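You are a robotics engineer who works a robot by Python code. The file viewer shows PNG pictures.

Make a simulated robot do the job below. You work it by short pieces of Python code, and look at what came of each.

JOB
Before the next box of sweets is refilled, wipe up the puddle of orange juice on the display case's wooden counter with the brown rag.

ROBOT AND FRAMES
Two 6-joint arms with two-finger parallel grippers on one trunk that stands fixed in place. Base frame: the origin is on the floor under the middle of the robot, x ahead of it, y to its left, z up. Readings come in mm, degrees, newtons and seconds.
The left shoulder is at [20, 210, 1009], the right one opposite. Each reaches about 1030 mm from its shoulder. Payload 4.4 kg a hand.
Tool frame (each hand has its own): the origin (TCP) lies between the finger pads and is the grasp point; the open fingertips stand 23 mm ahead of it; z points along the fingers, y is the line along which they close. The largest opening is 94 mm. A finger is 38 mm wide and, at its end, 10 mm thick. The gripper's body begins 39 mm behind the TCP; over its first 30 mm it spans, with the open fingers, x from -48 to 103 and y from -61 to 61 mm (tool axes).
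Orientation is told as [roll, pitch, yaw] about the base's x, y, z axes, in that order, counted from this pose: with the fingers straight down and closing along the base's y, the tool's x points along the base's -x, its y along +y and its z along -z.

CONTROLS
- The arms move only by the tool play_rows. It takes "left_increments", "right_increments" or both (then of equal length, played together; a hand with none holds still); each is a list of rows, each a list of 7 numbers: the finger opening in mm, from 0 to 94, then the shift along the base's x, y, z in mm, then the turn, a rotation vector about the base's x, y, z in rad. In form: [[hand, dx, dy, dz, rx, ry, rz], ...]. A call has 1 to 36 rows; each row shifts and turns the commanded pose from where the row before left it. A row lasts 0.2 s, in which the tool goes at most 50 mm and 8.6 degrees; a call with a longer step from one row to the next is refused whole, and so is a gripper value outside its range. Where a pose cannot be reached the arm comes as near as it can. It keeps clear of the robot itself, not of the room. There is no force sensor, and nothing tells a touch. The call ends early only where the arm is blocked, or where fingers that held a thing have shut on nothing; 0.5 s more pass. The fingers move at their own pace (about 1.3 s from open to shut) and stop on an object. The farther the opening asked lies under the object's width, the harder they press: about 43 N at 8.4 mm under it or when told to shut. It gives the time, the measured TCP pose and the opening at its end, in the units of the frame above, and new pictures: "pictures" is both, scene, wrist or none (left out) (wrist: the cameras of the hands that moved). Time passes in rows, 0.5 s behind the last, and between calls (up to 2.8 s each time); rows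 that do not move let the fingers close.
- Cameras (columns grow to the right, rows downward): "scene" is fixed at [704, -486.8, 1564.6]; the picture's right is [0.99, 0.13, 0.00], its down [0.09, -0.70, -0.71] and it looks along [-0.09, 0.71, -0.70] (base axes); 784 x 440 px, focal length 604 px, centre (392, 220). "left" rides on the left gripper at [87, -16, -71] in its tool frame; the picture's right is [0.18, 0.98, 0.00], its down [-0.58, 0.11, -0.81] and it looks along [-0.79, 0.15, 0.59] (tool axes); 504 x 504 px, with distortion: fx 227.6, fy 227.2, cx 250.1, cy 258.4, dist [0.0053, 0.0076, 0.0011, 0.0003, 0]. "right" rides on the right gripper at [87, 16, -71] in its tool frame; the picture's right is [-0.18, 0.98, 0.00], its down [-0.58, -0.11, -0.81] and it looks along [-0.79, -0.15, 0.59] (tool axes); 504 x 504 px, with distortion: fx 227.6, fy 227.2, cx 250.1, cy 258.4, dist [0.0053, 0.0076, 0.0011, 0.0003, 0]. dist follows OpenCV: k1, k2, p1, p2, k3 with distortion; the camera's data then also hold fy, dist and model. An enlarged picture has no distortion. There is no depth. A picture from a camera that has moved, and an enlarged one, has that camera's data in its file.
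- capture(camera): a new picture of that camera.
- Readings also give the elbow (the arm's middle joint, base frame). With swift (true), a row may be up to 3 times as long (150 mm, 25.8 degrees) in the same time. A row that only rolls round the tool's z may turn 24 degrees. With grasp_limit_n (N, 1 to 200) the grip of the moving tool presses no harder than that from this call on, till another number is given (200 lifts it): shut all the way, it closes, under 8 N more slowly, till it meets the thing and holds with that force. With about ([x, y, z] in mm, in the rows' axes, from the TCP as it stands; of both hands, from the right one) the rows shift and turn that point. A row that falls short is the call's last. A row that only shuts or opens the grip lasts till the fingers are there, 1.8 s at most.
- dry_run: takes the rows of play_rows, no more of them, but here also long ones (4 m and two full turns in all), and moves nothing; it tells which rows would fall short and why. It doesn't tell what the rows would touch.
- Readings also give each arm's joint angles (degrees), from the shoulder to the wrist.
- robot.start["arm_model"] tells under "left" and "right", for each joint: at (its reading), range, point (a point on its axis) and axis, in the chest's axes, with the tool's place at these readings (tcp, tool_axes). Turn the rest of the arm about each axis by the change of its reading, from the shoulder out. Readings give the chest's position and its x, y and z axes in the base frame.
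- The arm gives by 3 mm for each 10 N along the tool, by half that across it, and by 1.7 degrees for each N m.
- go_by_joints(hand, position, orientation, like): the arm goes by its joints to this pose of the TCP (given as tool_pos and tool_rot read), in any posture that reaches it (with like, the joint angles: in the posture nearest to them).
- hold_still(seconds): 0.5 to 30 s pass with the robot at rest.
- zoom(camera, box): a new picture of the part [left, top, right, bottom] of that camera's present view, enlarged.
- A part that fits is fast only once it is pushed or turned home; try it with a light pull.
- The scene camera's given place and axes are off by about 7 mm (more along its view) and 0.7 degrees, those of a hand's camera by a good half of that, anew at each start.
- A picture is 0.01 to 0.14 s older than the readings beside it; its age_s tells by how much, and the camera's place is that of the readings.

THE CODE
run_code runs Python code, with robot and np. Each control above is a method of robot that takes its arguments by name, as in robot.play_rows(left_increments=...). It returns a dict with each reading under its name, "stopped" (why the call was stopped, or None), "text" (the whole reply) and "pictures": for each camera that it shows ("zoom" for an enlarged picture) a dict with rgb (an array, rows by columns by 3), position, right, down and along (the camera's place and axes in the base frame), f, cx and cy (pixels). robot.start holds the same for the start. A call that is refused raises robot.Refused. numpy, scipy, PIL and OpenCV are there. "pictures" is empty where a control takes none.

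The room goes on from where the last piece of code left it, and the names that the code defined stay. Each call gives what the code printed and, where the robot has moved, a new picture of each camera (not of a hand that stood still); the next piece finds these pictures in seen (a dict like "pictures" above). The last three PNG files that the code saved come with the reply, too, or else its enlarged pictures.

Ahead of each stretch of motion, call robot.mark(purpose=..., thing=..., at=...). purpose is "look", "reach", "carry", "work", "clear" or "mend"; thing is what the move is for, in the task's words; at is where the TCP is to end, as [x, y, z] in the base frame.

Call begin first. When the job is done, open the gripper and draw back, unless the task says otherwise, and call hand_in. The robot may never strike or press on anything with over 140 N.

Request:
begin()

```text
The code runs in /workdir/runs/start0.
t: 0.0
left_tool_pos: [658.7, 225.8, 1157.6]
left_tool_rot: [-0.1, 0.1, 0.0]
left_grip_width: 94.0
left_joint angles: [-14.6, 30.4, 0.0, 80.4, -20.1, 75.4, 20.8]
left_elbow: [282.0, 274.4, 1391.1]
right_tool_pos: [574.5, -245.4, 1136.0]
right_tool_rot: [0.0, 0.1, 0.0]
right_grip_width: 94.0
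right_joint angles: [-13.9, 20.3, 0.0, 99.7, -21.3, 66.6, 23.6]
right_elbow: [218.1, -310.4, 1424.7]
chest position: [-0.2, 0.7, 1008.7]
chest axes: [[1.0, 0.0, 0.0], [0.0, 1.0, 0.0], [0.0, 0.0, 1.0]]
at 0 s; pictures: scene, right, left
```

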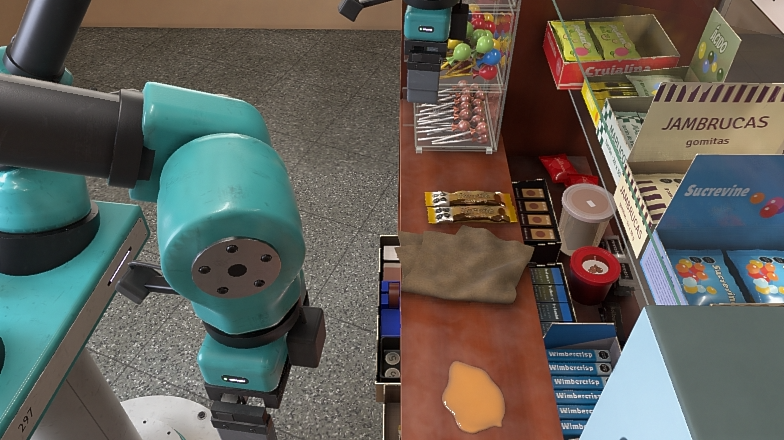

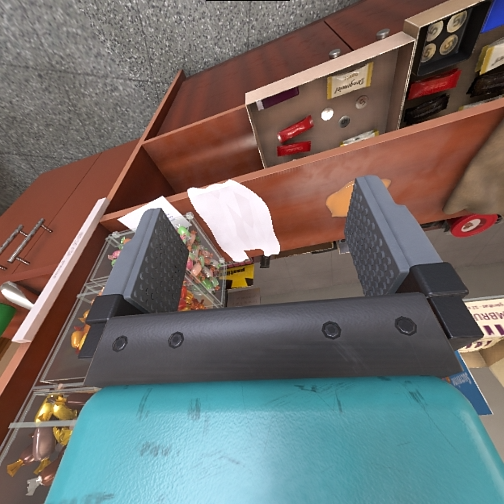

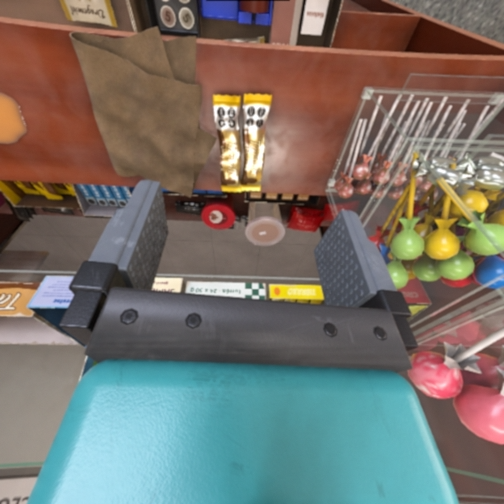

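```python
from PIL import Image
import cv2
S=robot.start
print(S.keys())
for k,p in S['pictures'].items():
    print(k,{a:(b if a!='rgb' else b.shape) for a,b in p.items()})
print(S['arm_model'])
for k,p in S['pictures'].items():
    Image.fromarray(p['rgb']).resize((p['rgb'].shape[1]*2,p['rgb'].shape[0]*2),Image.LANCZOS).save(f'{k}0.png')
```

```text
dict_keys(['stopped', 'text', 't', 'left_tool_pos', 'left_tool_rot', 'left_grip_width', 'left_joint angles', 'left_elbow', 'right_tool_pos', 'right_tool_rot', 'right_grip_width', 'right_joint angles', 'right_elbow', 'chest position', 'chest axes', 'pictures', 'arm_model'])
scene {'position': array([ 704. , -486.8, 1564.6]), 'right': array([0.9911, 0.1333, 0.    ]), 'down': array([ 0.0936, -0.6962, -0.7117]), 'along': array([-0.0948,  0.7053, -0.7025]), 'f': 604.4, 'cx': 392.0, 'cy': 220.0, 'age_s': 0.025, 'rgb': (440, 784, 3)}
right {'position': array([ 488. , -229.2, 1207.4]), 'right': array([1.855e-01, 9.826e-01, 5.000e-04]), 'down': array([ 0.5815, -0.1101,  0.8061]), 'along': array([ 0.7921, -0.1493, -0.5918]), 'f': 227.6, 'cx': 250.1, 'cy': 258.4, 'fy': 227.2, 'dist': array([0.0053, 0.0076, 0.0011, 0.0003, 0.    ]), 'model': 'radial', 'age_s': 0.041, 'rgb': (504, 504, 3)}
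left {'position': array([ 570.7,  208.6, 1231.1]), 'right': array([-1.835e-01,  9.830e-01,  5.000e-04]), 'down': array([0.5808, 0.1081, 0.8068]), 'along': array([ 0.793 ,  0.1483, -0.5908]), 'f': 227.6, 'cx': 250.1, 'cy': 258.4, 'fy': 227.2, 'dist': array([0.0053, 0.0076, 0.0011, 0.0003, 0.    ]), 'model': 'radial', 'age_s': 0.022, 'rgb': (504, 504, 3)}
{'left': {'at': [-14.62, 30.44, 0.0, 80.36, -20.05, 75.36, 20.79], 'range': [[-129.0, 129.0], [-84.0, 118.0], [0.0, 0.0], [2.0, 147.0], [-164.0, 164.0], [-115.0, 115.0], [-172.0, 172.0]], 'point': [[20.0, 148.4, -167.7], [20.0, 209.6, 0.0], [88.8, 234.2, 119.8], [283.4, 276.2, 382.8], [404.7, 245.2, 390.1], [657.6, 224.7, 326.5], [657.7, 224.7, 256.5]], 'axis': [[0.0, 0.3429, 0.9394], [0.2525, 0.9089, -0.3318], [0.0, 0.0, 0.0], [0.2525, 0.9089, -0.3318], [-0.9046, 0.3434, 0.2525], [0.3549, 0.9349, 0.0], [-0.0002, 0.0001, 1.0]], 'slides': [False, False, False, False, False, False, False], 'tcp': [657.7, 224.7, 149.5], 'tool_axes': [[-1.0, 0.0, -0.0002], [0.0, 1.0, -0.0001], [0.0002, -0.0001, -1.0]]}, 'right': {'at': [-13.93, 20.27, 0.0, 99.66, -21.26, 66.59, 23.58], 'range': [[-129.0, 129.0], [-84.0, 118.0], [0.0, 0.0], [2.0, 147.0], [-164.0, 164.0], [-115.0, 115.0], [-172.0, 172.0]], 'point': [[20.0, -148.4, -167.7], [20.0, -209.6, 0.0], [67.2, -243.7, 127.6], [214.6, -309.8, 415.2], [334.2, -273.9, 403.2], [574.3, -246.1, 303.2], [574.3, -246.1, 233.2]], 'axis': [[0.0, 0.3429, -0.9394], [-0.2408, 0.9117, 0.3328], [0.0, 0.0, 0.0], [-0.2408, 0.9117, 0.3328], [0.8411, 0.3671, -0.3972], [-0.4, 0.9165, 0.0], [0.0, 0.0001, -1.0]], 'slides': [False, False, False, False, False, False, False], 'tcp': [574.3, -246.1, 126.2], 'tool_axes': [[-1.0, 0.0, 0.0], [0.0, 1.0, 0.0001], [0.0, 0.0001, -1.0]]}}
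at 0 s; pictures: scene0.png, right0.png, left0.png
```

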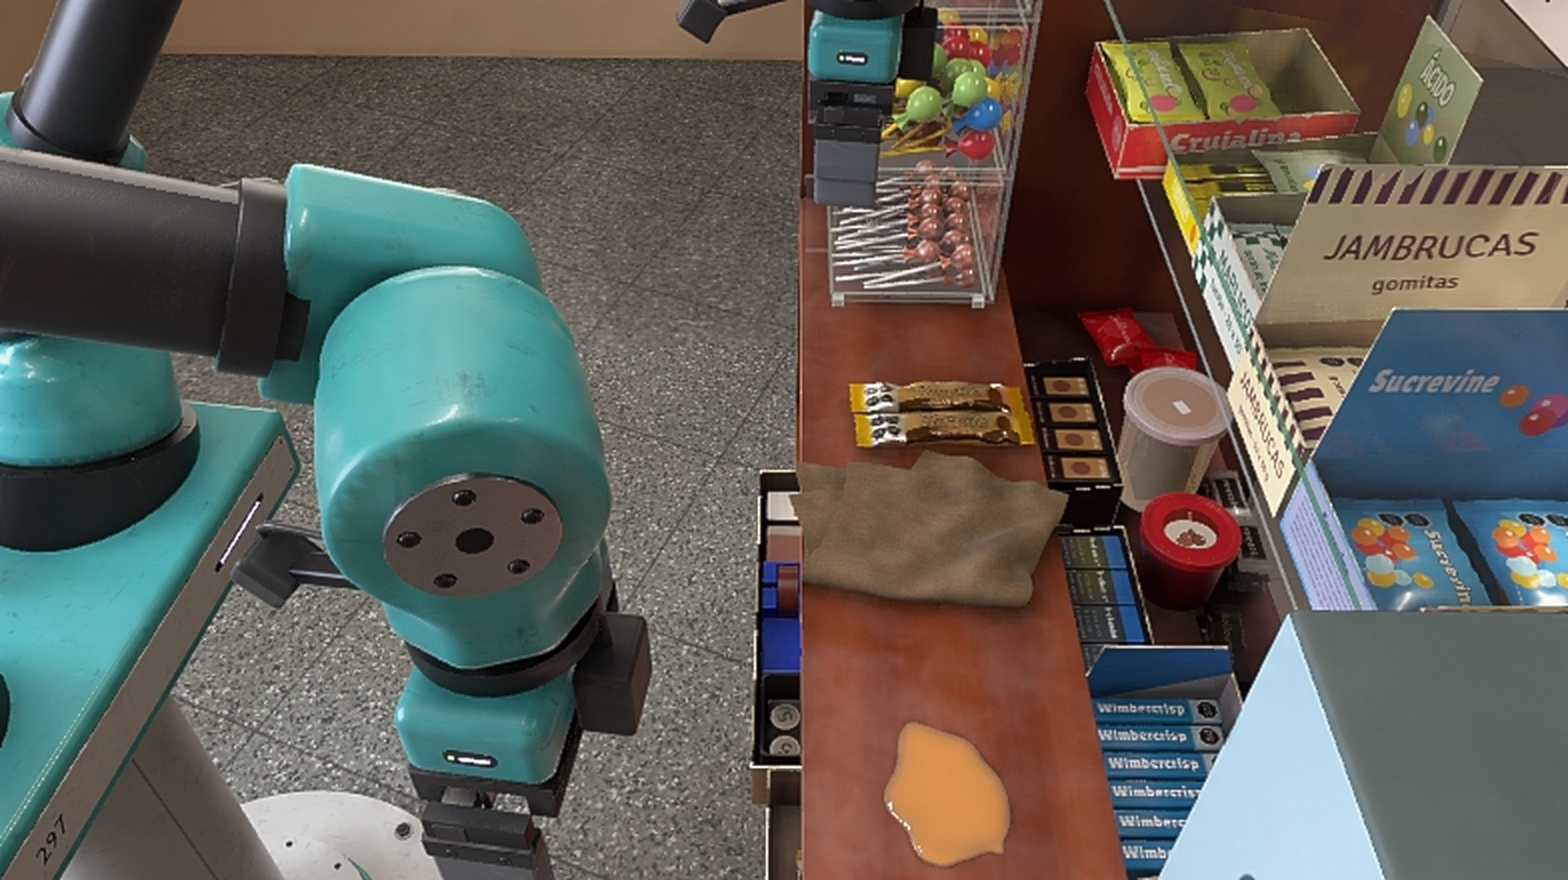

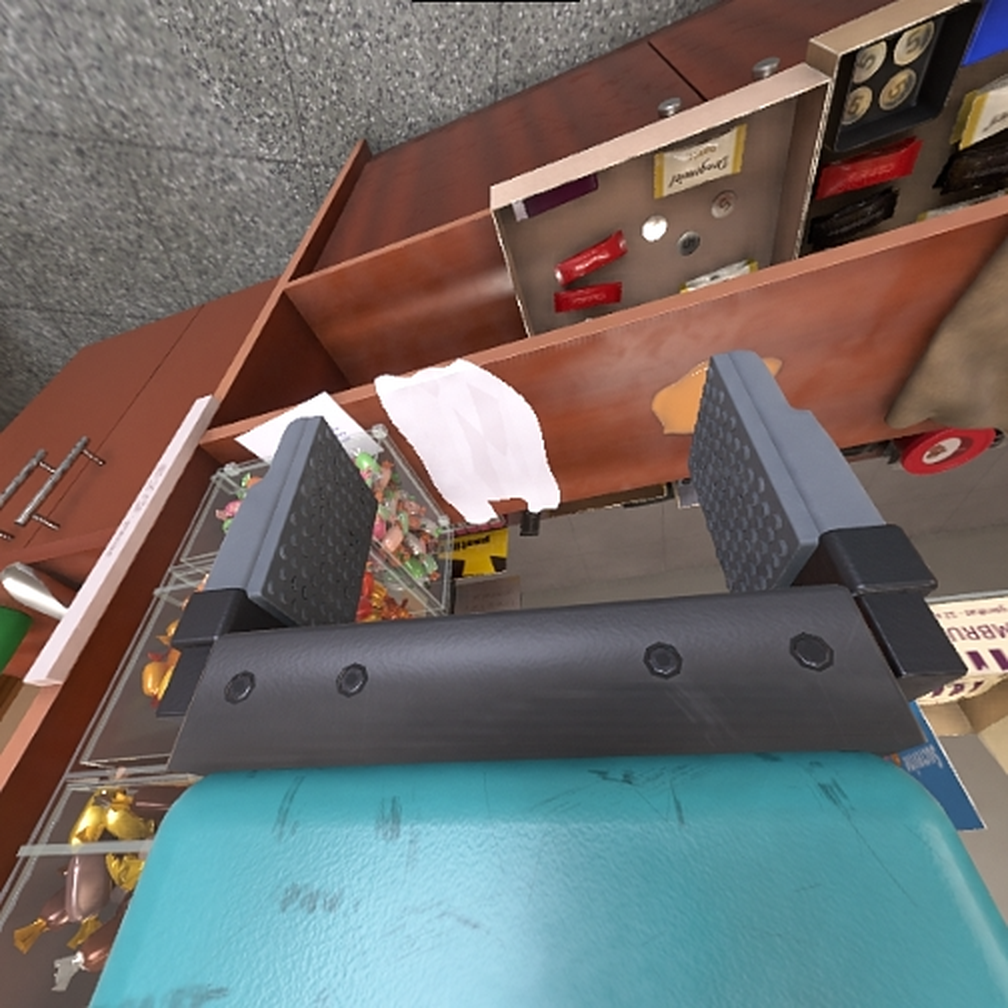

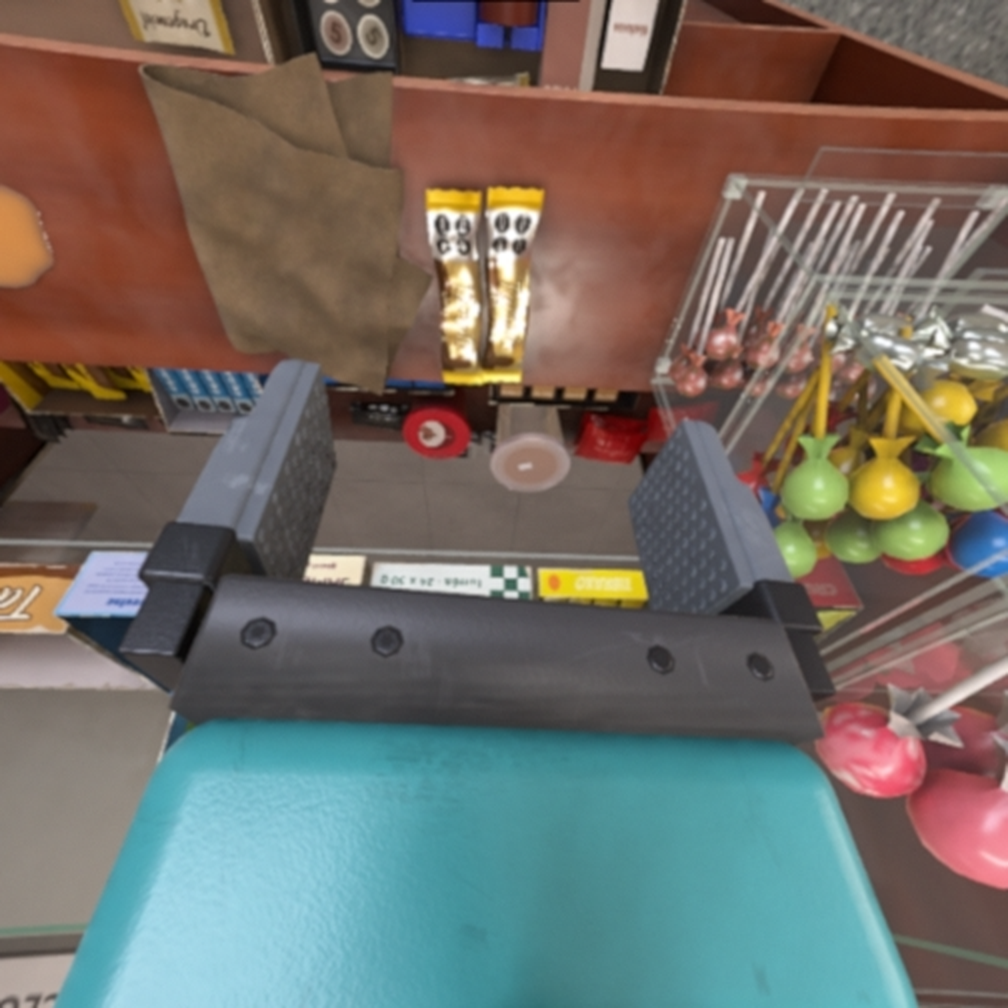

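```python
Z={}
Z['s_rag']=robot.zoom(camera='scene',box=[380,170,560,320])['pictures']['zoom']
Z['l_rag']=robot.zoom(camera='left',box=[50,10,290,210])['pictures']['zoom']
Z['s_pud']=robot.zoom(camera='scene',box=[390,300,580,440])['pictures']['zoom']
for k,p in Z.items():
    print(k,{a:(b if a!='rgb' else b.shape) for a,b in p.items()})
```

```text
s_rag {'position': array([ 704. , -486.8, 1564.6]), 'right': array([0.9911, 0.1333, 0.    ]), 'down': array([ 0.0936, -0.6962, -0.7117]), 'along': array([-0.0948,  0.7053, -0.7025]), 'f': 1773.0, 'cx': 163.2, 'cy': 146.7, 'age_s': 0.025, 'rgb': (440, 784, 3)}
l_rag {'position': array([ 570.7,  208.6, 1231.1]), 'right': array([-1.835e-01,  9.830e-01,  5.000e-04]), 'down': array([0.5808, 0.1081, 0.8068]), 'along': array([ 0.793 ,  0.1483, -0.5908]), 'f': 481.1, 'cx': 419.5, 'cy': 538.7, 'age_s': 0.022, 'rgb': (504, 504, 3)}
s_pud {'position': array([ 704. , -486.8, 1564.6]), 'right': array([0.9911, 0.1333, 0.    ]), 'down': array([ 0.0936, -0.6962, -0.7117]), 'along': array([-0.0948,  0.7053, -0.7025]), 'f': 1899.7, 'cx': 99.7, 'cy': -251.4, 'age_s': 0.025, 'rgb': (440, 784, 3)}
at 0 s; pictures: 002_zoom.png, 003_zoom.png, 004_zoom.png
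```

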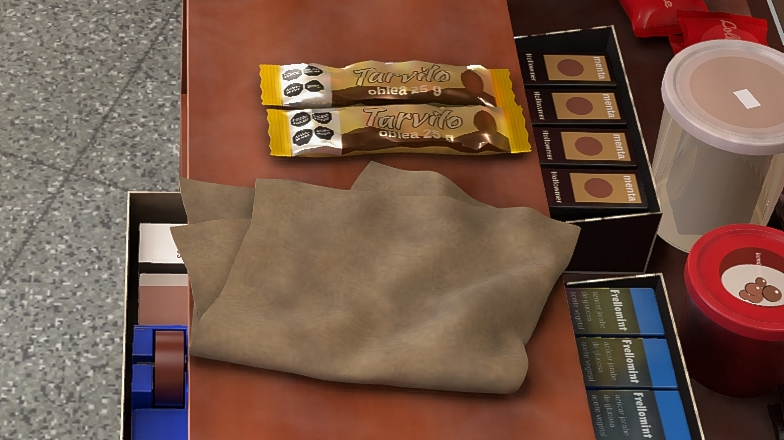

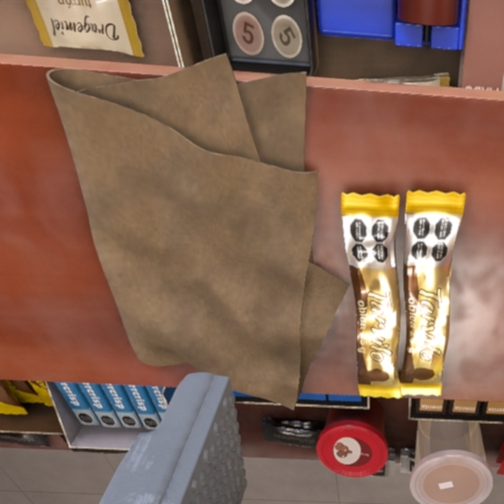

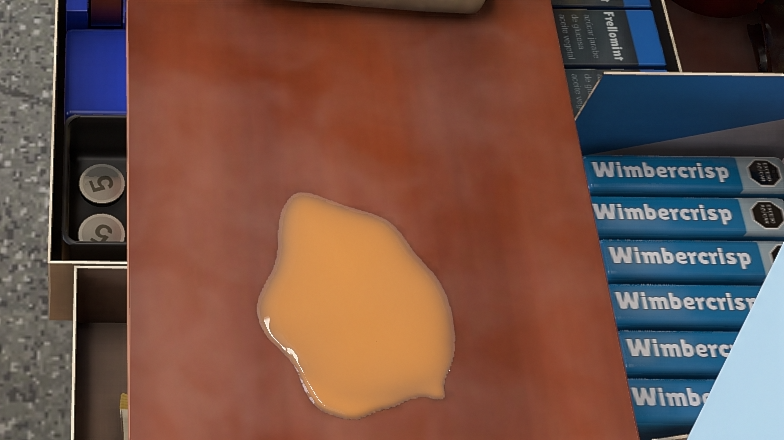

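```python
def ray(p,u,v):
    if 'dist' in p:
        K=np.array([[p['f'],0,p['cx']],[0,p['fy'],p['cy']],[0,0,1.]])
        x,y=cv2.undistortPoints(np.array([[[u,v]]],float),K,np.array(p['dist']))[0,0]
    else:
        x=(u-p['cx'])/p['f'];y=(v-p['cy'])/p['f']
    d=p['along']+x*p['right']+y*p['down']
    return np.array(p['position'],float),d/np.linalg.norm(d)
def tri(*rs):
    A=np.zeros((3,3));b=np.zeros(3)
    for o,d in rs:
        M=np.eye(3)-np.outer(d,d);A+=M;b+=M@o
    X=np.linalg.solve(A,b)
    return X.round(1),[round(float(np.linalg.norm(np.cross(X-o,d))),1) for o,d in rs]
def onz(p,u,v,z):
    o,d=ray(p,u,v);return (o+d*(z-o[2])/d[2]).round(1)
def proj(p,X):
    d=np.array(X,float)-p['position'];z=d@p['along']
    return np.array([p['cx']+p['f']*(d@p['right'])/z,p['cy']+p['f']*(d@p['down'])/z])
for n,a,b in [('c1',(181,179),(306,72)),('c2',(171,226),(226,54)),('c3',(256,179),(318,172)),('c4',(372,161),(348,285)),('c5',(580,227),(294,408)),('c4j',(350,190),(308,262)),
 ('bar1a',(271,156),(341,193)),('bar1b',(530,152),(360,397)),('bar2a',(260,65),(466,193)),('bar2b',(510,69),(442,395)),('fold',(191,355),(49,72))]:
    print(n,tri(ray(Z['s_rag'],*a),ray(Z['l_rag'],*b)))
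Z['r_pud']=robot.zoom(camera='right',box=[300,90,504,260])['pictures']['zoom']
Z['l_pud']=robot.zoom(camera='left',box=[0,0,220,220])['pictures']['zoom']
Z['r_w']=robot.zoom(camera='right',box=[160,130,400,300])['pictures']['zoom']
```

```text
c1 (array([631.6, 161.6, 898.4]), [5.3, 5.3])
c2 (array([631.3, 123.9, 902.2]), [5.5, 5.5])
c3 (array([671.4, 167.8, 898.9]), [6.4, 6.4])
c4 (array([730.8, 188.5, 901.1]), [6.5, 6.5])
c5 (array([837.1, 151.3, 906. ]), [6.5, 6.5])
c4j (array([720.2, 162.7, 903.3]), [6.1, 6.1])
bar1a (array([677.8, 181.5, 903.5]), [6.4, 6.4])
bar1b (array([813.6, 203.2, 907.1]), [8.0, 8.0])
bar2a (array([664.9, 252.6, 903.5]), [6.1, 6.1])
bar2b (array([802.3, 268.3, 905.7]), [6.7, 6.7])
fold (array([652.4,  38.9, 906.6]), [5.9, 5.9])
at 0 s; pictures: 005_zoom.png, 006_zoom.png, 007_zoom.png
```

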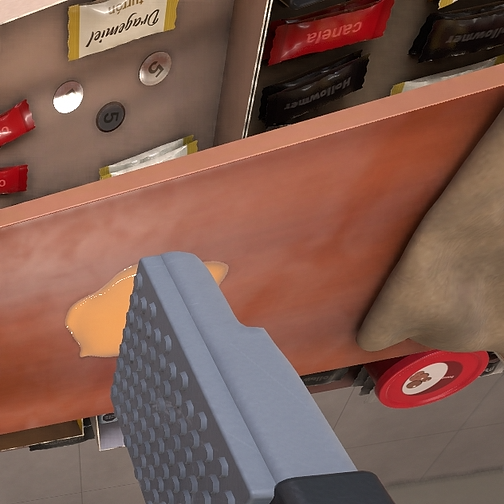

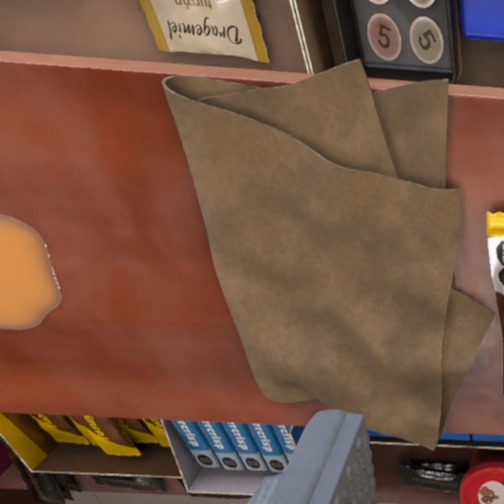

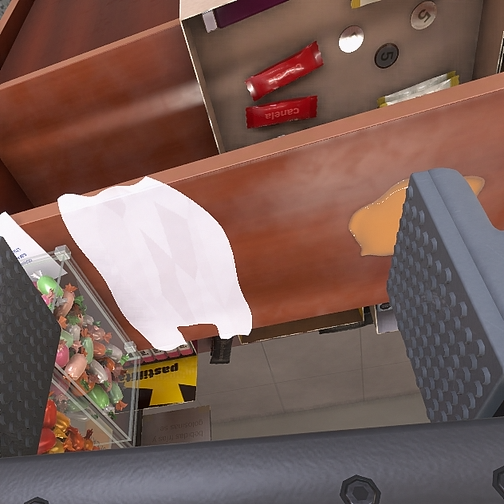

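```python
print('pud tip',tri(ray(Z['s_pud'],444,398),ray(Z['r_pud'],81,357)))
print('red cup', tri(ray(Z['l_rag'],345,452),ray(Z['r_pud'],423,379)),tri(ray(Z['l_rag'],345,452),ray(Z['s_rag'],760,291)))
print('dragemiel', tri(ray(Z['l_pud'],160,50),ray(Z['r_pud'],69,60)),tri(ray(Z['l_pud'],270,62),ray(Z['r_pud'],173,33)))
for z in (890,900,910):
    print(z)
    print(' near edge scene',onz(Z['s_rag'],187,10,z),onz(Z['s_rag'],190,430,z),onz(Z['s_pud'],129,430,z))
    print(' far edge scene',onz(Z['s_rag'],509,5,z),onz(Z['s_rag'],593,435,z),onz(Z['s_pud'],637,435,z))
    print(' near edge left',onz(Z['l_pud'],0,62,z),onz(Z['l_rag'],500,101,z))
    print(' far edge left',onz(Z['l_pud'],0,411,z),onz(Z['l_rag'],500,400,z))
    print(' near edge right',onz(Z['r_pud'],0,227,z),onz(Z['r_pud'],500,88,z))
    print(' far edge right',onz(Z['r_pud'],0,433,z),onz(Z['r_pud'],370,363,z))
    print(' tip',onz(Z['s_pud'],444,398,z),onz(Z['r_pud'],81,357,z))
Z['s_lg']=robot.zoom(camera='scene',box=[330,0,530,160])['pictures']['zoom']
Z['s_sh']=robot.zoom(camera='scene',box=[500,0,784,240])['pictures']['zoom']
Z['s_sh2']=robot.zoom(camera='scene',box=[500,200,784,440])['pictures']['zoom']
```

```text
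pud tip (array([ 785.6, -143.7,  912.6]), [3.9, 3.9])
red cup (array([956.7, 196.1, 833.6]), [0.7, 0.7]) (array([949.6, 192. , 830.3]), [9.0, 9.0])
dragemiel (array([713.3, -99.4, 630.5]), [1.5, 1.5]) (array([706.6, -15.2, 631.5]), [0.7, 0.7])
890
 near edge scene [611.6 305.7 890. ] [650.4   5.8 890. ] [ 671.6 -164.5  890. ]
 far edge scene [799.1 335.5 890. ] [836.5  28.  890. ] [ 858.2 -141.3  890. ]
 near edge left [670.4 -40.7 890. ] [630.9 263.8 890. ]
 far edge left [ 881.9 -165.5  890. ] [817.1 325.3 890. ]
 near edge right [ 692.9 -191.2  890. ] [663.1  52.9 890. ]
 far edge right [ 891.2 -193.6  890. ] [858.3  82.4 890. ]
 tip [ 787.3 -136.3  890. ] [ 811.2 -133.   890. ]
900
 near edge scene [613.  293.9 900. ] [651.2  -1.5 900. ] [ 672.1 -169.2  900. ]
 far edge scene [797.7 323.3 900. ] [834.5  20.4 900. ] [ 855.9 -146.4  900. ]
 near edge left [667.5 -33.4 900. ] [629.2 262.2 900. ]
 far edge left [ 872.8 -154.5  900. ] [809.9 321.9 900. ]
 near edge right [ 686.5 -192.4  900. ] [657.6  44.  900. ]
 far edge right [ 878.5 -194.8  900. ] [846.6  72.6 900. ]
 tip [ 786.1 -141.4  900. ] [ 801.1 -136.1  900. ]
910
 near edge scene [614.3 282.2 910. ] [652.   -8.8 910. ] [ 672.6 -174.   910. ]
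 far edge scene [796.3 311.1 910. ] [832.5  12.7 910. ] [ 853.6 -151.6  910. ]
 near edge left [664.5 -26.1 910. ] [627.4 260.6 910. ]
 far edge left [ 863.6 -143.5  910. ] [802.7 318.4 910. ]
 near edge right [ 680.  -193.6  910. ] [652.1  35.1 910. ]
 far edge right [ 865.8 -195.9  910. ] [834.9  62.8 910. ]
 tip [ 784.9 -146.6  910. ] [ 790.9 -139.1  910. ]
at 0 s; pictures: 008_zoom.png, 009_zoom.png, 010_zoom.png
```

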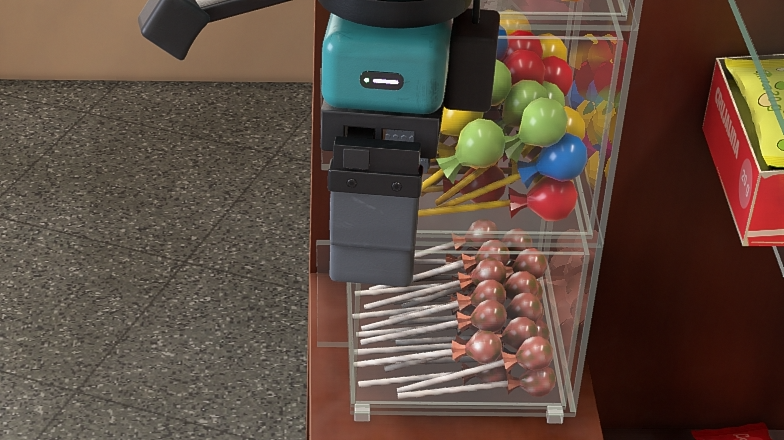

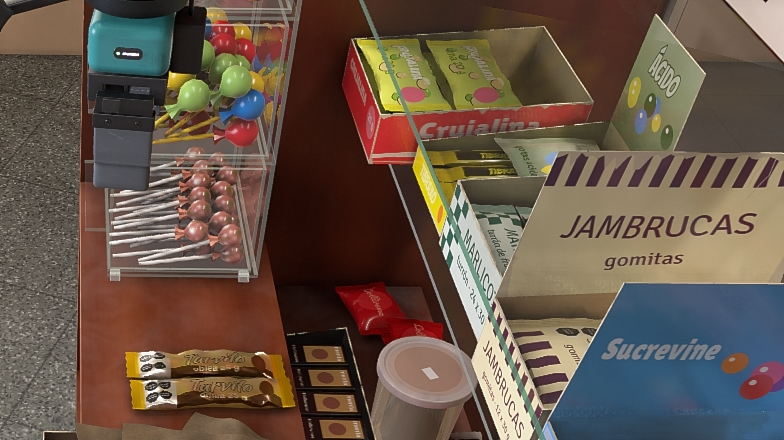

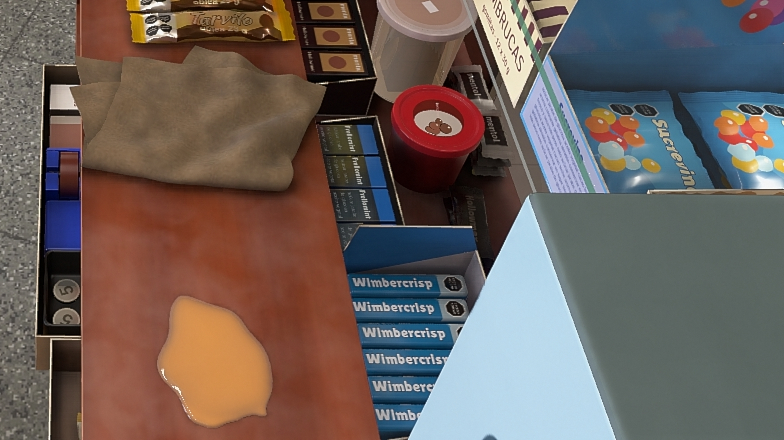

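```python
p=Z['s_lg']
T=np.array(S['left_tool_pos'])
for d in [(-19,-57,-23),(19,-57,-23),(-19,-47,-23),(19,-47,-23)]:
    print(d,proj(p,T+d).round(1))
print(p['f'])
Z['l_all']=robot.zoom(camera='left',box=[0,0,504,504])['pictures']['zoom']
Z['l_bl']=robot.zoom(camera='left',box=[0,250,200,504])['pictures']['zoom']
Z['s_rg']=robot.zoom(camera='scene',box=[150,290,380,440])['pictures']['zoom']
```

```text
(-19, -57, -23) [338.5 267.6]
(19, -57, -23) [420.4 273.7]
(-19, -47, -23) [340.9 255.8]
(19, -47, -23) [422.1 261.8]
1662.2
at 0 s; pictures: 011_zoom.png, 012_zoom.png, 013_zoom.png
```

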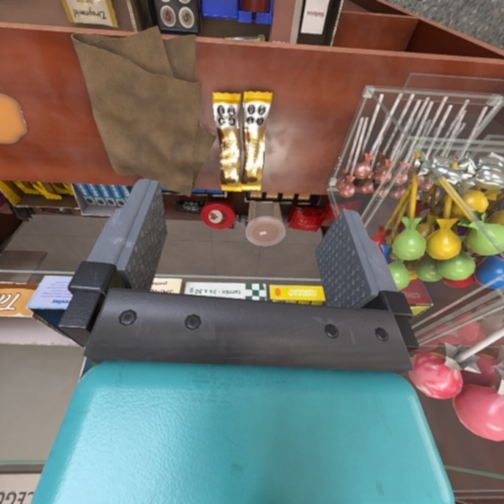

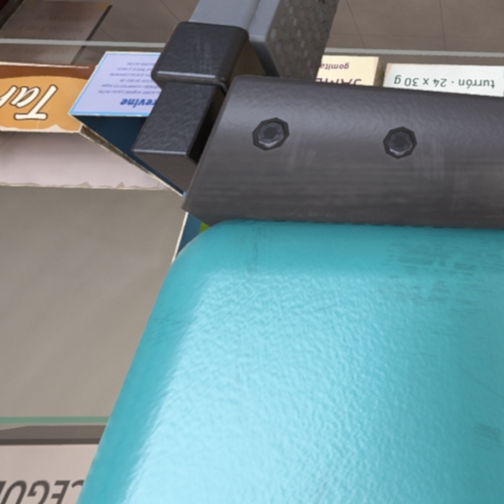

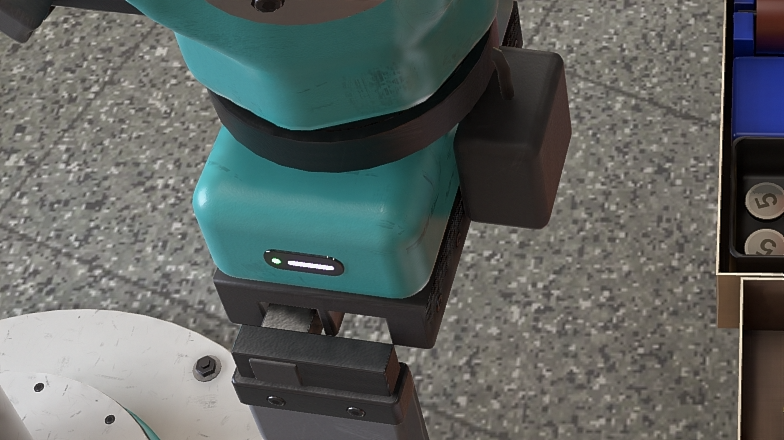

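```python
from scipy.optimize import least_squares
from scipy.spatial.transform import Rotation as Rot
def cor(p,e):
    q=dict(p);R=Rot.from_rotvec(np.radians(e[3:6])).as_matrix()
    q['position']=p['position']+e[:3]
    for k in('right','down','along'):q[k]=R@p[k]
    return q
feats=[[('s_rag',181,179),('l_rag',306,72)],[('s_rag',171,226),('l_rag',226,54)],[('s_rag',256,179),('l_rag',318,172)],[('s_rag',372,161),('l_rag',348,285)],[('s_rag',580,227),('l_rag',294,408)],
 [('s_rag',271,156),('l_rag',341,193)],[('s_rag',530,152),('l_rag',360,397)],[('s_rag',260,65),('l_rag',466,193)],[('s_rag',510,69),('l_rag',442,395)],
 [('s_pud',444,398),('r_pud',81,357)],[('l_rag',345,452),('r_pud',423,379),('s_rag',760,291)],[('l_pud',160,50),('r_pud',69,60)],[('l_pud',270,62),('r_pud',173,33)],
 [('s_rag',747,98),('l_rag',446,485)],[('s_pud',101,184),('l_rag',287,38)],[('s_lg',362,412),('l_all',368,93)]]
ci={'s':0,'l':1,'r':2}
near=[('s_rag',187,10),('s_rag',190,430),('s_pud',129,430),('l_pud',0,62),('l_rag',500,101),('r_pud',0,227),('r_pud',500,88)]
far=[('s_rag',509,5),('s_rag',593,435),('s_pud',637,435),('l_pud',0,411),('l_rag',500,400),('r_pud',0,433),('r_pud',370,363)]
def onz_(p,u,v,z):
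    o,d=ray(p,u,v);return (o+d*(z-o[2])/d[2])
X0=[tri(*[ray(Z[k],u,v) for k,u,v in f])[0] for f in feats]
def res(x):
    E=x[:18].reshape(3,6);zc,a,b1,b2=x[18:22];P=x[22:].reshape(-1,3)
    r=[]
    r+=list(E[0]/[4,4,4,.4,.4,.4]);r+=list(E[1]/[2.4,2.4,2.4,.25,.25,.25]);r+=list(E[2]/[2.4,2.4,2.4,.25,.25,.25])
    C={k:cor(Z[k],E[ci[k[0]]]) for k in Z}
    for f,X in zip(feats,P):
        for k,u,v in f:r+=list((proj(C[k],X)-[u,v])/(2 if k[0]=='s' else 1.2))
    for L,b in((near,b1),(far,b2)):
        for k,u,v in L:
            X=onz_(C[k],u,v,zc);r.append((X[0]-a*X[1]-b)/1.2)
    r.append((P[9,2]-zc)/1)
    r+=list((proj(C['s_lg'],T+[0,-57,-23])-[370.5,284])/4)
    return np.array(r)
x0=np.r_[np.zeros(18),905,-.127,655,840,np.array(X0).ravel()]
sol=least_squares(res,x0)
np.set_printoptions(suppress=True,precision=2,linewidth=160)
print(sol.cost,sol.x[:18].reshape(3,6),sol.x[18:22],sol.x[19]*100,sep='\n');print(sol.x[22:].reshape(-1,3))
cov=np.linalg.inv(sol.jac.T@sol.jac);print(np.sqrt(np.diag(cov))[18:22]);print(sol.fun.round(1))
E=sol.x[:18].reshape(3,6);C={k:cor(Z[k],E[ci[k[0]]]) for k in Z}
def line2(p,a,b,q,c,d):
    n1=np.cross(ray(p,*a)[1],ray(p,*b)[1]);n2=np.cross(ray(q,*c)[1],ray(q,*d)[1])
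    return [np.linalg.solve(np.array([n1,n2,[0,1,0]]),[n1@p['position'],n2@q['position'],y]).round(0) for y in(-200,0,200)]
print('glass top',line2(C['s_sh'],(361,0),(543,435),C['l_all'],(0,460),(504,486)))
print('glass shelf',line2(C['s_sh'],(390,165),(488,435),C['l_all'],(0,272),(320,279)))
```

```text
137.05090819372214
[[-11.03  -0.74  -0.8    0.27  -2.63   0.47]
 [  3.65   3.97   7.51  -0.07   1.02   0.34]
 [  0.41   1.57   0.83  -0.18   0.25   0.08]]
[894.33  -0.13 665.42 858.29]
-13.382495619922771
[[ 637.55  165.29  892.5 ]
 [ 637.52  126.34  897.51]
 [ 679.27  172.58  893.55]
 [ 739.74  194.89  896.62]
 [ 847.16  158.09  904.52]
 [ 685.77  186.91  898.03]
 [ 823.74  211.23  904.2 ]
 [ 672.41  261.13  895.2 ]
 [ 812.32  278.36  901.34]
 [ 804.36 -133.1   894.69]
 [ 963.36  203.81  825.44]
 [ 710.58  -98.83  629.01]
 [ 703.39  -15.    629.54]
 [ 956.41  318.34  865.66]
 [ 662.16  111.76  624.31]
 [ 650.8   382.64  887.3 ]]
[3.13 0.   1.68 2.54]
[-2.8 -0.2 -0.2  0.7 -6.6  1.2  1.5  1.7  3.1 -0.3  4.1  1.4  0.2  0.7  0.3 -0.7  1.   0.3 -2.7  0.4  0.1  1.2 -2.7  0.3  0.1  1.1 -0.3  0.1  0.   0.2  0.2
 -0.1 -0.  -0.1 -0.5  0.4  0.2  0.6  0.  -0.  -0.  -0.   1.2 -0.8 -0.3 -1.2 -0.   0.   0.   0.   0.2 -0.1 -0.  -0.2  0.1  0.6  0.6 -0.2  1.6  0.6 -0.7  1.7
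 -1.9  0.8  0.4 -0.7 -0.   0.8 -1.   2.   0.1 -2.2 -1.1  1.2  0.6  1.8  8.9 -0.8 -0.2 -5.7  0.8 -0.3 -0.1 -0.8  0.4  1.4  1.3 -0.5 -0.9 -1.6  0.1  0.3 -0.6
 -0.1  0.4 -0.9 -0.7  1.6  0.4  0.4 -3. ]
glass top [array([ 867., -200., 1240.]), array([ 834.,    0., 1249.]), array([ 800.,  200., 1258.])]
glass shelf [array([ 968., -200., 1028.]), array([ 942.,    0., 1025.]), array([ 917.,  200., 1023.])]
at 0 s; pictures: none, as the robot has not moved
```

```python
feats=feats[:14]
X0=[tri(*[ray(Z[k],u,v) for k,u,v in f])[0] for f in feats]
x0=np.r_[np.zeros(18),905,-.127,655,840,np.array(X0).ravel()]
sol=least_squares(res,x0,loss='soft_l1',f_scale=2)
print(sol.cost,sol.x[:18].reshape(3,6),sol.x[18:22],sol.x[19]*100,sep='\n');print(sol.x[22:].reshape(-1,3))
cov=np.linalg.inv(sol.jac.T@sol.jac);print(np.sqrt(np.diag(cov))[18:22]);print(sol.fun.round(1))
E=sol.x[:18].reshape(3,6);C={k:cor(Z[k],E[ci[k[0]]]) for k in Z}
print('glass top',line2(C['s_sh'],(361,0),(543,435),C['l_all'],(0,460),(504,486)))
print('glass shelf',line2(C['s_sh'],(390,165),(488,435),C['l_all'],(0,272),(320,279)))
def projN(p,X):
    d=X-p['position'];z=d@p['along'];x=d@p['right']/z;y=d@p['down']/z
    if 'dist' in p:
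        k1,k2,p1,p2,k3=p['dist'];r2=x*x+y*y;g=1+k1*r2+k2*r2*r2
        x,y=x*g+2*p1*x*y+p2*(r2+2*x*x),y*g+p1*(r2+2*y*y)+2*p2*x*y
    return p['cx']+p['f']*x,p['cy']+p.get('fy',p['f'])*y
def top(p,z,xr=(580,920),yr=(-400,400),s=1.6,grid=True):
    # picture: right = -y, up = +x
    ys=yr[1]-np.arange(int((yr[1]-yr[0])*s))/s;xs=xr[1]-np.arange(int((xr[1]-xr[0])*s))/s
    Y,X=np.meshgrid(ys,xs);u,v=projN(p,np.stack([X,Y,np.full_like(X,z)],-1))
    im=cv2.remap(p['rgb'],u.astype('f4'),v.astype('f4'),cv2.INTER_CUBIC)
    if grid:
        for y in range(int(np.ceil(yr[0]/50)*50),yr[1]+1,50):
            for x in range(int(np.ceil(xr[0]/50)*50),xr[1]+1,50):
                c=(int((yr[1]-y)*s),int((xr[1]-x)*s));cv2.drawMarker(im,c,(0,255,255),cv2.MARKER_CROSS,6,1)
            cv2.putText(im,str(y),(int((yr[1]-y)*s)-12,12),0,.4,(0,255,0),1)
        for x in range(int(np.ceil(xr[0]/50)*50),xr[1]+1,50):cv2.putText(im,str(x),(2,int((xr[1]-x)*s)+4),0,.4,(0,255,0),1)
    return im
zc=sol.x[18]
Image.fromarray(np.vstack([top(cor(S['pictures'][k],E[ci[k[0]]]),zc) for k in('scene','left','right')])).save('top.png')
```

```text
11.580984740874097
[[ 1.35  0.21  1.96  0.38 -0.51  0.05]
 [-2.07 -1.35 -0.43  0.    0.08 -0.17]
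 [-0.12  0.9  -0.62 -0.08  0.14  0.08]]
[904.78  -0.13 658.06 845.2 ]
-12.594471615330482
[[ 632.74  162.5   905.36]
 [ 632.59  125.46  908.57]
 [ 672.82  168.8   905.3 ]
 [ 731.87  189.35  906.63]
 [ 838.32  152.34  910.44]
 [ 679.08  182.35  909.87]
 [ 815.07  204.24  911.58]
 [ 666.11  252.26  910.68]
 [ 803.79  269.09  910.26]
 [ 793.06 -136.94  905.1 ]
 [ 951.03  193.56  834.15]
 [ 709.64  -99.56  632.77]
 [ 702.77  -16.42  633.59]
 [ 945.4   306.25  873.24]]
[3.21 0.   1.86 2.8 ]
[ 0.3  0.1  0.5  1.  -1.3  0.1 -0.9 -0.6 -0.2  0.   0.3 -0.7 -0.   0.4 -0.3 -0.3  0.6  0.3 -0.5  0.1  0.   0.2 -0.3  0.   0.   0.1  0.6 -0.2 -0.1 -0.3  0.1
 -0.  -0.  -0.  -0.4  0.3  0.1  0.5  0.4 -0.2 -0.  -0.2  0.9 -0.7 -0.3 -1.   0.1 -0.  -0.  -0.  -0.3  0.2  0.1  0.3  0.2  0.3  0.3 -0.3  0.1 -1.4 -0.2  0.5
  0.2 -0.6  0.4 -0.9 -0.   1.1 -0.5  1.4  0.  -1.5 -0.2  0.2  0.1  0.3 -0.8  0.2  0.2  0.6  0.4 -0.5 -0.2  1.1 -0.2  0.  -0.1 -1.2 -0.2  0.6  0.3 -0.5  0.1]
glass top [array([ 869., -200., 1238.]), array([ 838.,    0., 1247.]), array([ 808.,  200., 1255.])]
glass shelf [array([ 959., -200., 1027.]), array([ 936.,    0., 1024.]), array([ 913.,  200., 1021.])]
at 0 s; pictures: top.png
```

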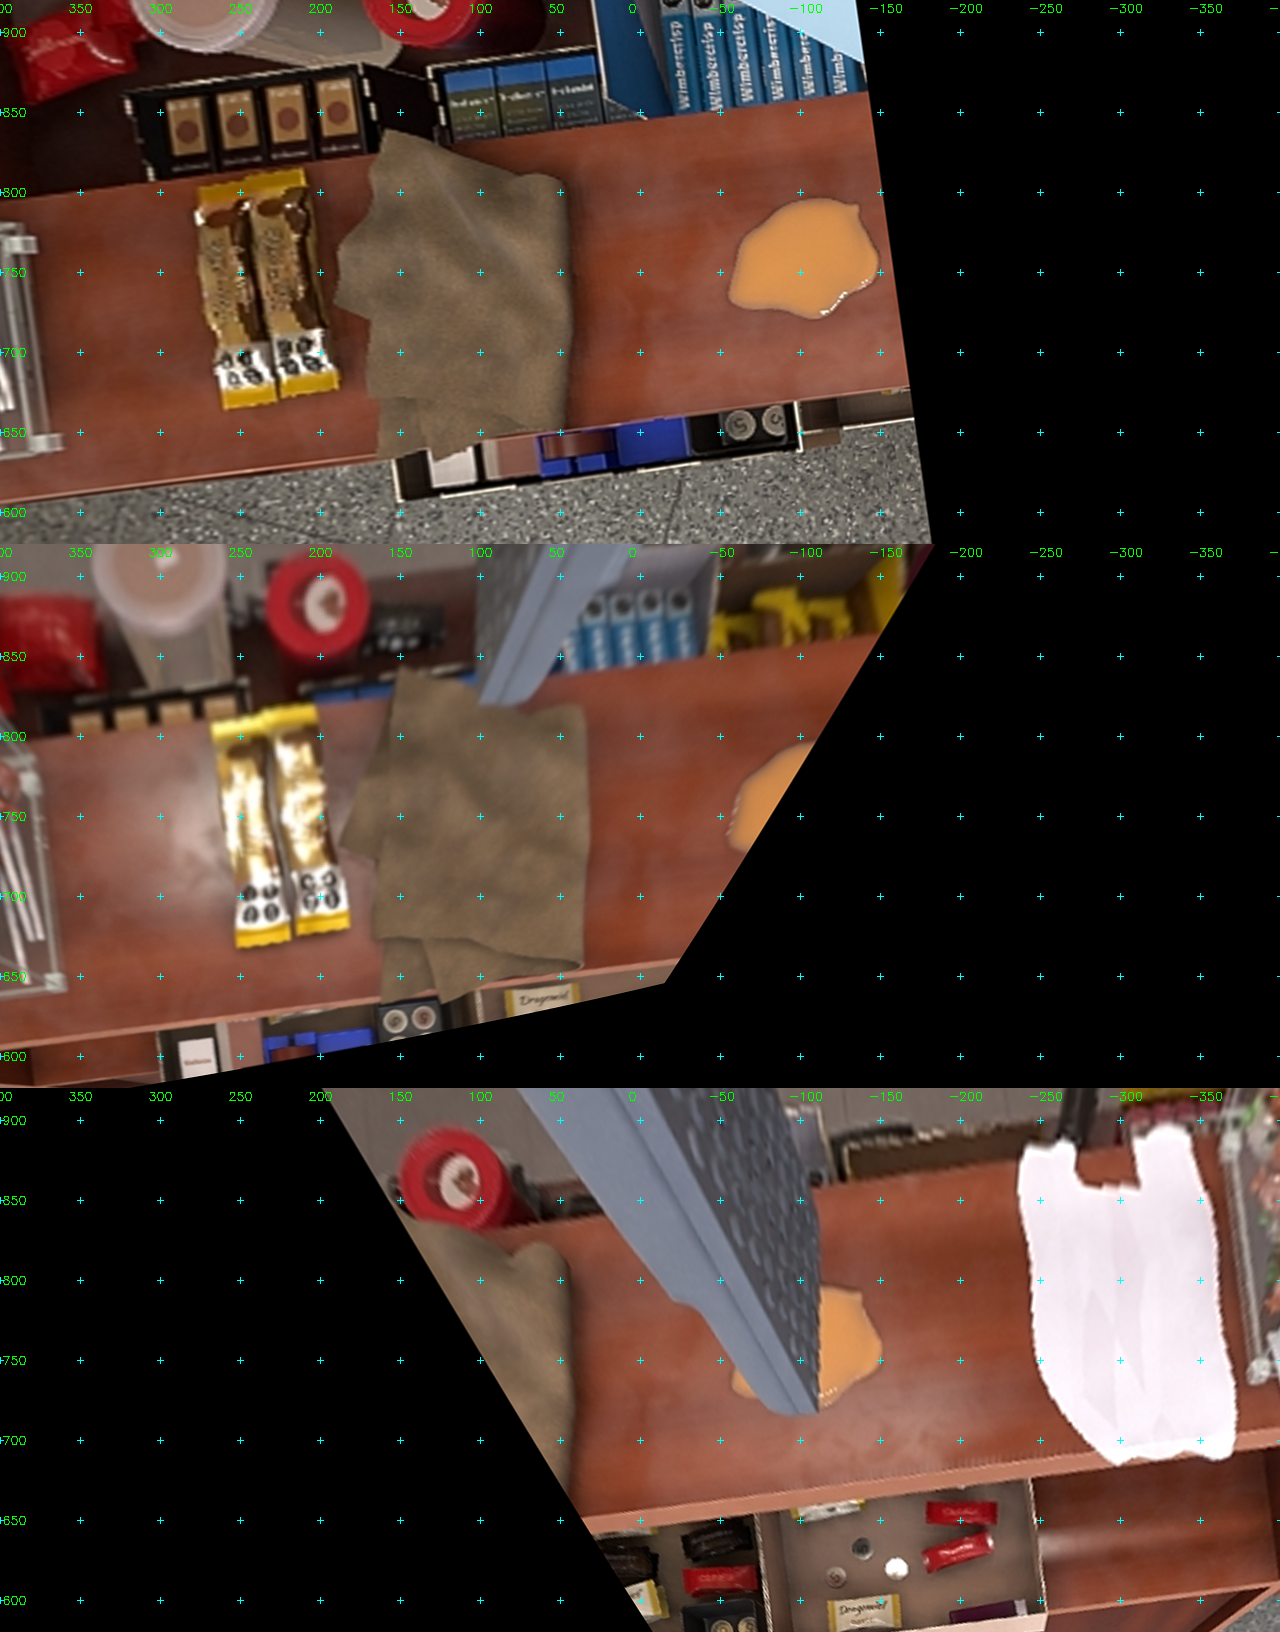

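```python
print(robot.dry_run(left_increments=[[74,76,-122,-160,0,0,0.06],[74,0,0,-70,0,0,0],[0,0,0,60,0,0,0],[0,30,-280,0,0,0,0],[0,0,0,-60,0,0,0],[0,25,0,0,0,0,0],[0,-60,0,0,0,0,0]])['text'])
```

```text
left hand would fall short: row 4, 5, 6, 7 (row 4: the arm would meet the other arm; short by 16.0 mm and 0.0 degrees; another posture of the arm reaches the last pose)
at 0 s; pictures: scene
```

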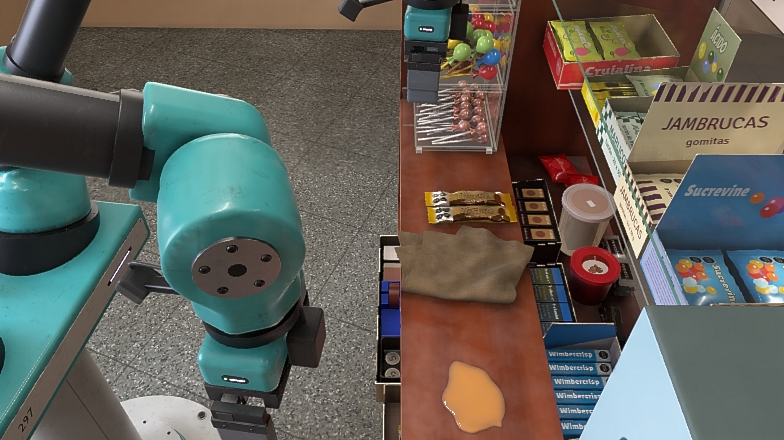

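```python
print('R only',robot.dry_run(right_increments=[[74,150,250,-130,0,0,0.06],[74,10,99,-20,0,0,0],[74,0,0,-58,0,0,0],[0,0,0,50,0,0,0],[0,30,-280,0,0,0,0],[0,0,0,-50,0,0,0],[0,25,0,0,0,0,0],[0,-60,0,0,0,0,0]])['text'])
for yy in (-130,-140,-150,-160):
  for xx in (735,760,790):
    print(xx,yy,robot.dry_run(left_increments=[[74,76,-122,-160,0,0,0.06],[74,0,0,-70,0,0,0],[0,xx-735,yy-104,0,0,0,0]])['text'].split('\n')[0])
L=[[74,76,-122,-160,0,0,0.06],[74,0,0,-70,0,0,0],[0,0,0,60,0,0,0],[0,30,-280,0,0,0,0],[0,0,0,-60,0,0,0],[0,25,0,0,0,0,0],[0,-60,0,0,0,0,0]]
for d in [(-20,-40,0),(-30,-60,0)]:
    print(d,robot.dry_run(left_increments=L,right_increments=[[94,*d,0,0,0]]+[[94,0,0,0,0,0,0]]*6)['text'])
```

```text
R only right hand would fall short: row 2, 3, 4 (row 2: the arm would meet the other arm; short by 36.0 mm and 0.0 degrees; another posture of the arm reaches the last pose)
735 -130 every row is in reach
760 -130 every row is in reach
790 -130 every row is in reach
735 -140 every row is in reach
760 -140 every row is in reach
790 -140 every row is in reach
735 -150 every row is in reach
760 -150 every row is in reach
790 -150 left hand would fall short: row 3 (row 3: the arm is stretched; short by 10.0 mm and 0.0 degrees; no clear posture reaches the last pose from here; it does with the tool turned by [2.0, -30.0, 0.0] degrees about the base axes)
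735 -160 left hand would fall short: row 3 (row 3: the arm would meet the other arm; short by 10.0 mm and 0.0 degrees; another posture of the arm reaches the last pose)
760 -160 every row is in reach
790 -160 left hand would fall short: row 3 (row 3: the arm is stretched; short by 17.0 mm and 0.0 degrees; no clear posture reaches the last pose from here; it does with the tool turned by [2.0, -30.0, 0.0] degrees about the base axes)
(-20, -40, 0) left hand would fall short: row 4, 6 (row 4: the arm is stretched; short by 8.0 mm and 0.0 degrees; another posture of the arm reaches the last pose)
(-30, -60, 0) left hand would fall short: row 4, 6 (row 4: the arm is stretched; short by 8.0 mm and 0.0 degrees; another posture of the arm reaches the last pose)
at 0 s; pictures: scene
```

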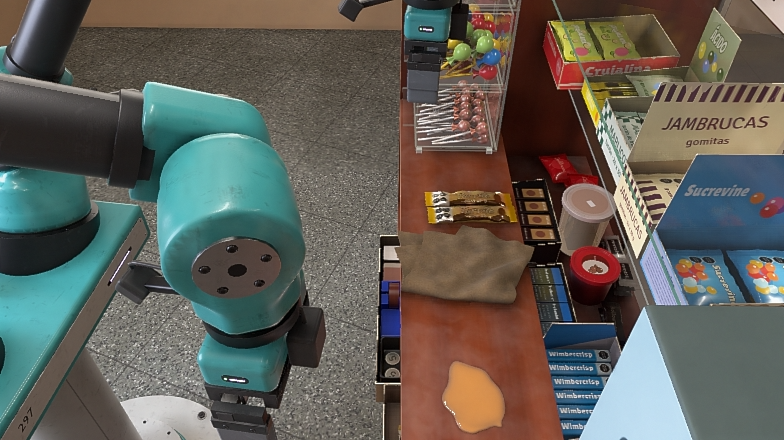

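```python
def ease(n):
    t=np.arange(n+1)/n;return (1-np.cos(np.pi*t))/2
def rows_line(d,n,g0,g1=None,rot=(0,0,0)):
    s=ease(n);g1=g0 if g1 is None else g1
    return [[float(g1),*map(float,np.array(d)*(s[i+1]-s[i])),*map(float,np.array(rot)*(s[i+1]-s[i]))] for i in range(n)]
cmd=np.array([574.3,-245.7,1135.5])
tgt=np.array([735,103,985.])
Rr=rows_line(tgt-cmd,14,76)
Lr=rows_line((-75,15,0),7,94)+[[94,0,0,0,0,0,0]]*7
t=robot.dry_run(right_increments=Rr+[[76,0,0,-60,0,0,0],[76,0,0,100,0,0,0],[0,60,-290,-100,0,0,0]],left_increments=Lr+[[94,0,0,0,0,0,0]]*3)['text']
print(t)
if 'every row is in reach' in t and 'short' not in t:
    robot.mark(purpose='reach',thing='brown rag',at=[735,103,929])
    r=robot.play_rows(right_increments=Rr,left_increments=Lr);cmd=tgt.copy()
    print(r['text'])
```

```text
every row is in reach
t: 3.2
left_tool_pos: [583.4, 239.7, 1158.7]
left_tool_rot: [-0.1, 0.1, 0.0]
left_grip_width: 94.0
left_joint angles: [-15.1, 20.7, 0.0, 95.7, -20.6, 70.3, 23.3]
left_elbow: [218.7, 306.1, 1424.4]
right_tool_pos: [734.6, 102.9, 984.5]
right_tool_rot: [0.0, 0.1, 0.0]
right_grip_width: 75.9
right_joint angles: [-30.7, 64.3, 0.0, 55.6, -18.1, 71.6, 38.2]
right_elbow: [399.1, -58.0, 1243.4]
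left joints allow a turn about the tool's z of: [190.0, -150.0]
right joints allow a turn about the tool's z of: [130.0, -210.0]
chest position: [-0.2, 0.7, 1008.7]
chest axes: [[1.0, 0.0, 0.0], [0.0, 1.0, 0.0], [0.0, 0.0, 1.0]]
at 3 s; pictures: scene, right, left
```

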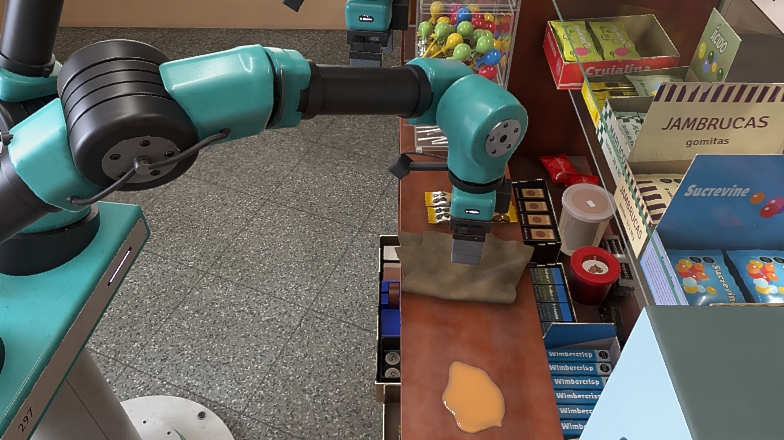

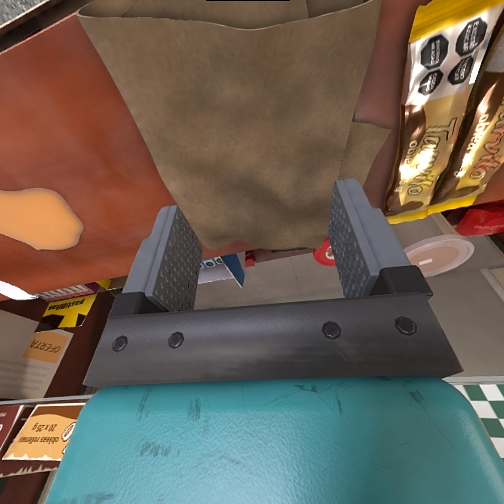

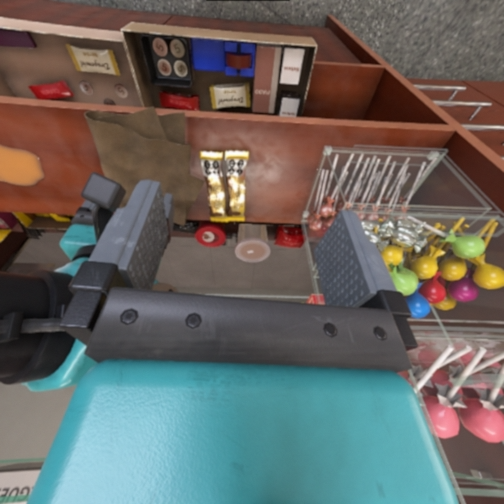

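```python
P1=dict(seen)
Z['r1_a']=robot.zoom(camera='right',box=[264,0,504,240])['pictures']['zoom']
Z['r1_b']=robot.zoom(camera='right',box=[0,0,300,300])['pictures']['zoom']
Z['s1']=robot.zoom(camera='scene',box=[380,170,560,320])['pictures']['zoom']
```

```text
at 3 s; pictures: 035_zoom.png, 036_zoom.png, 037_zoom.png
```

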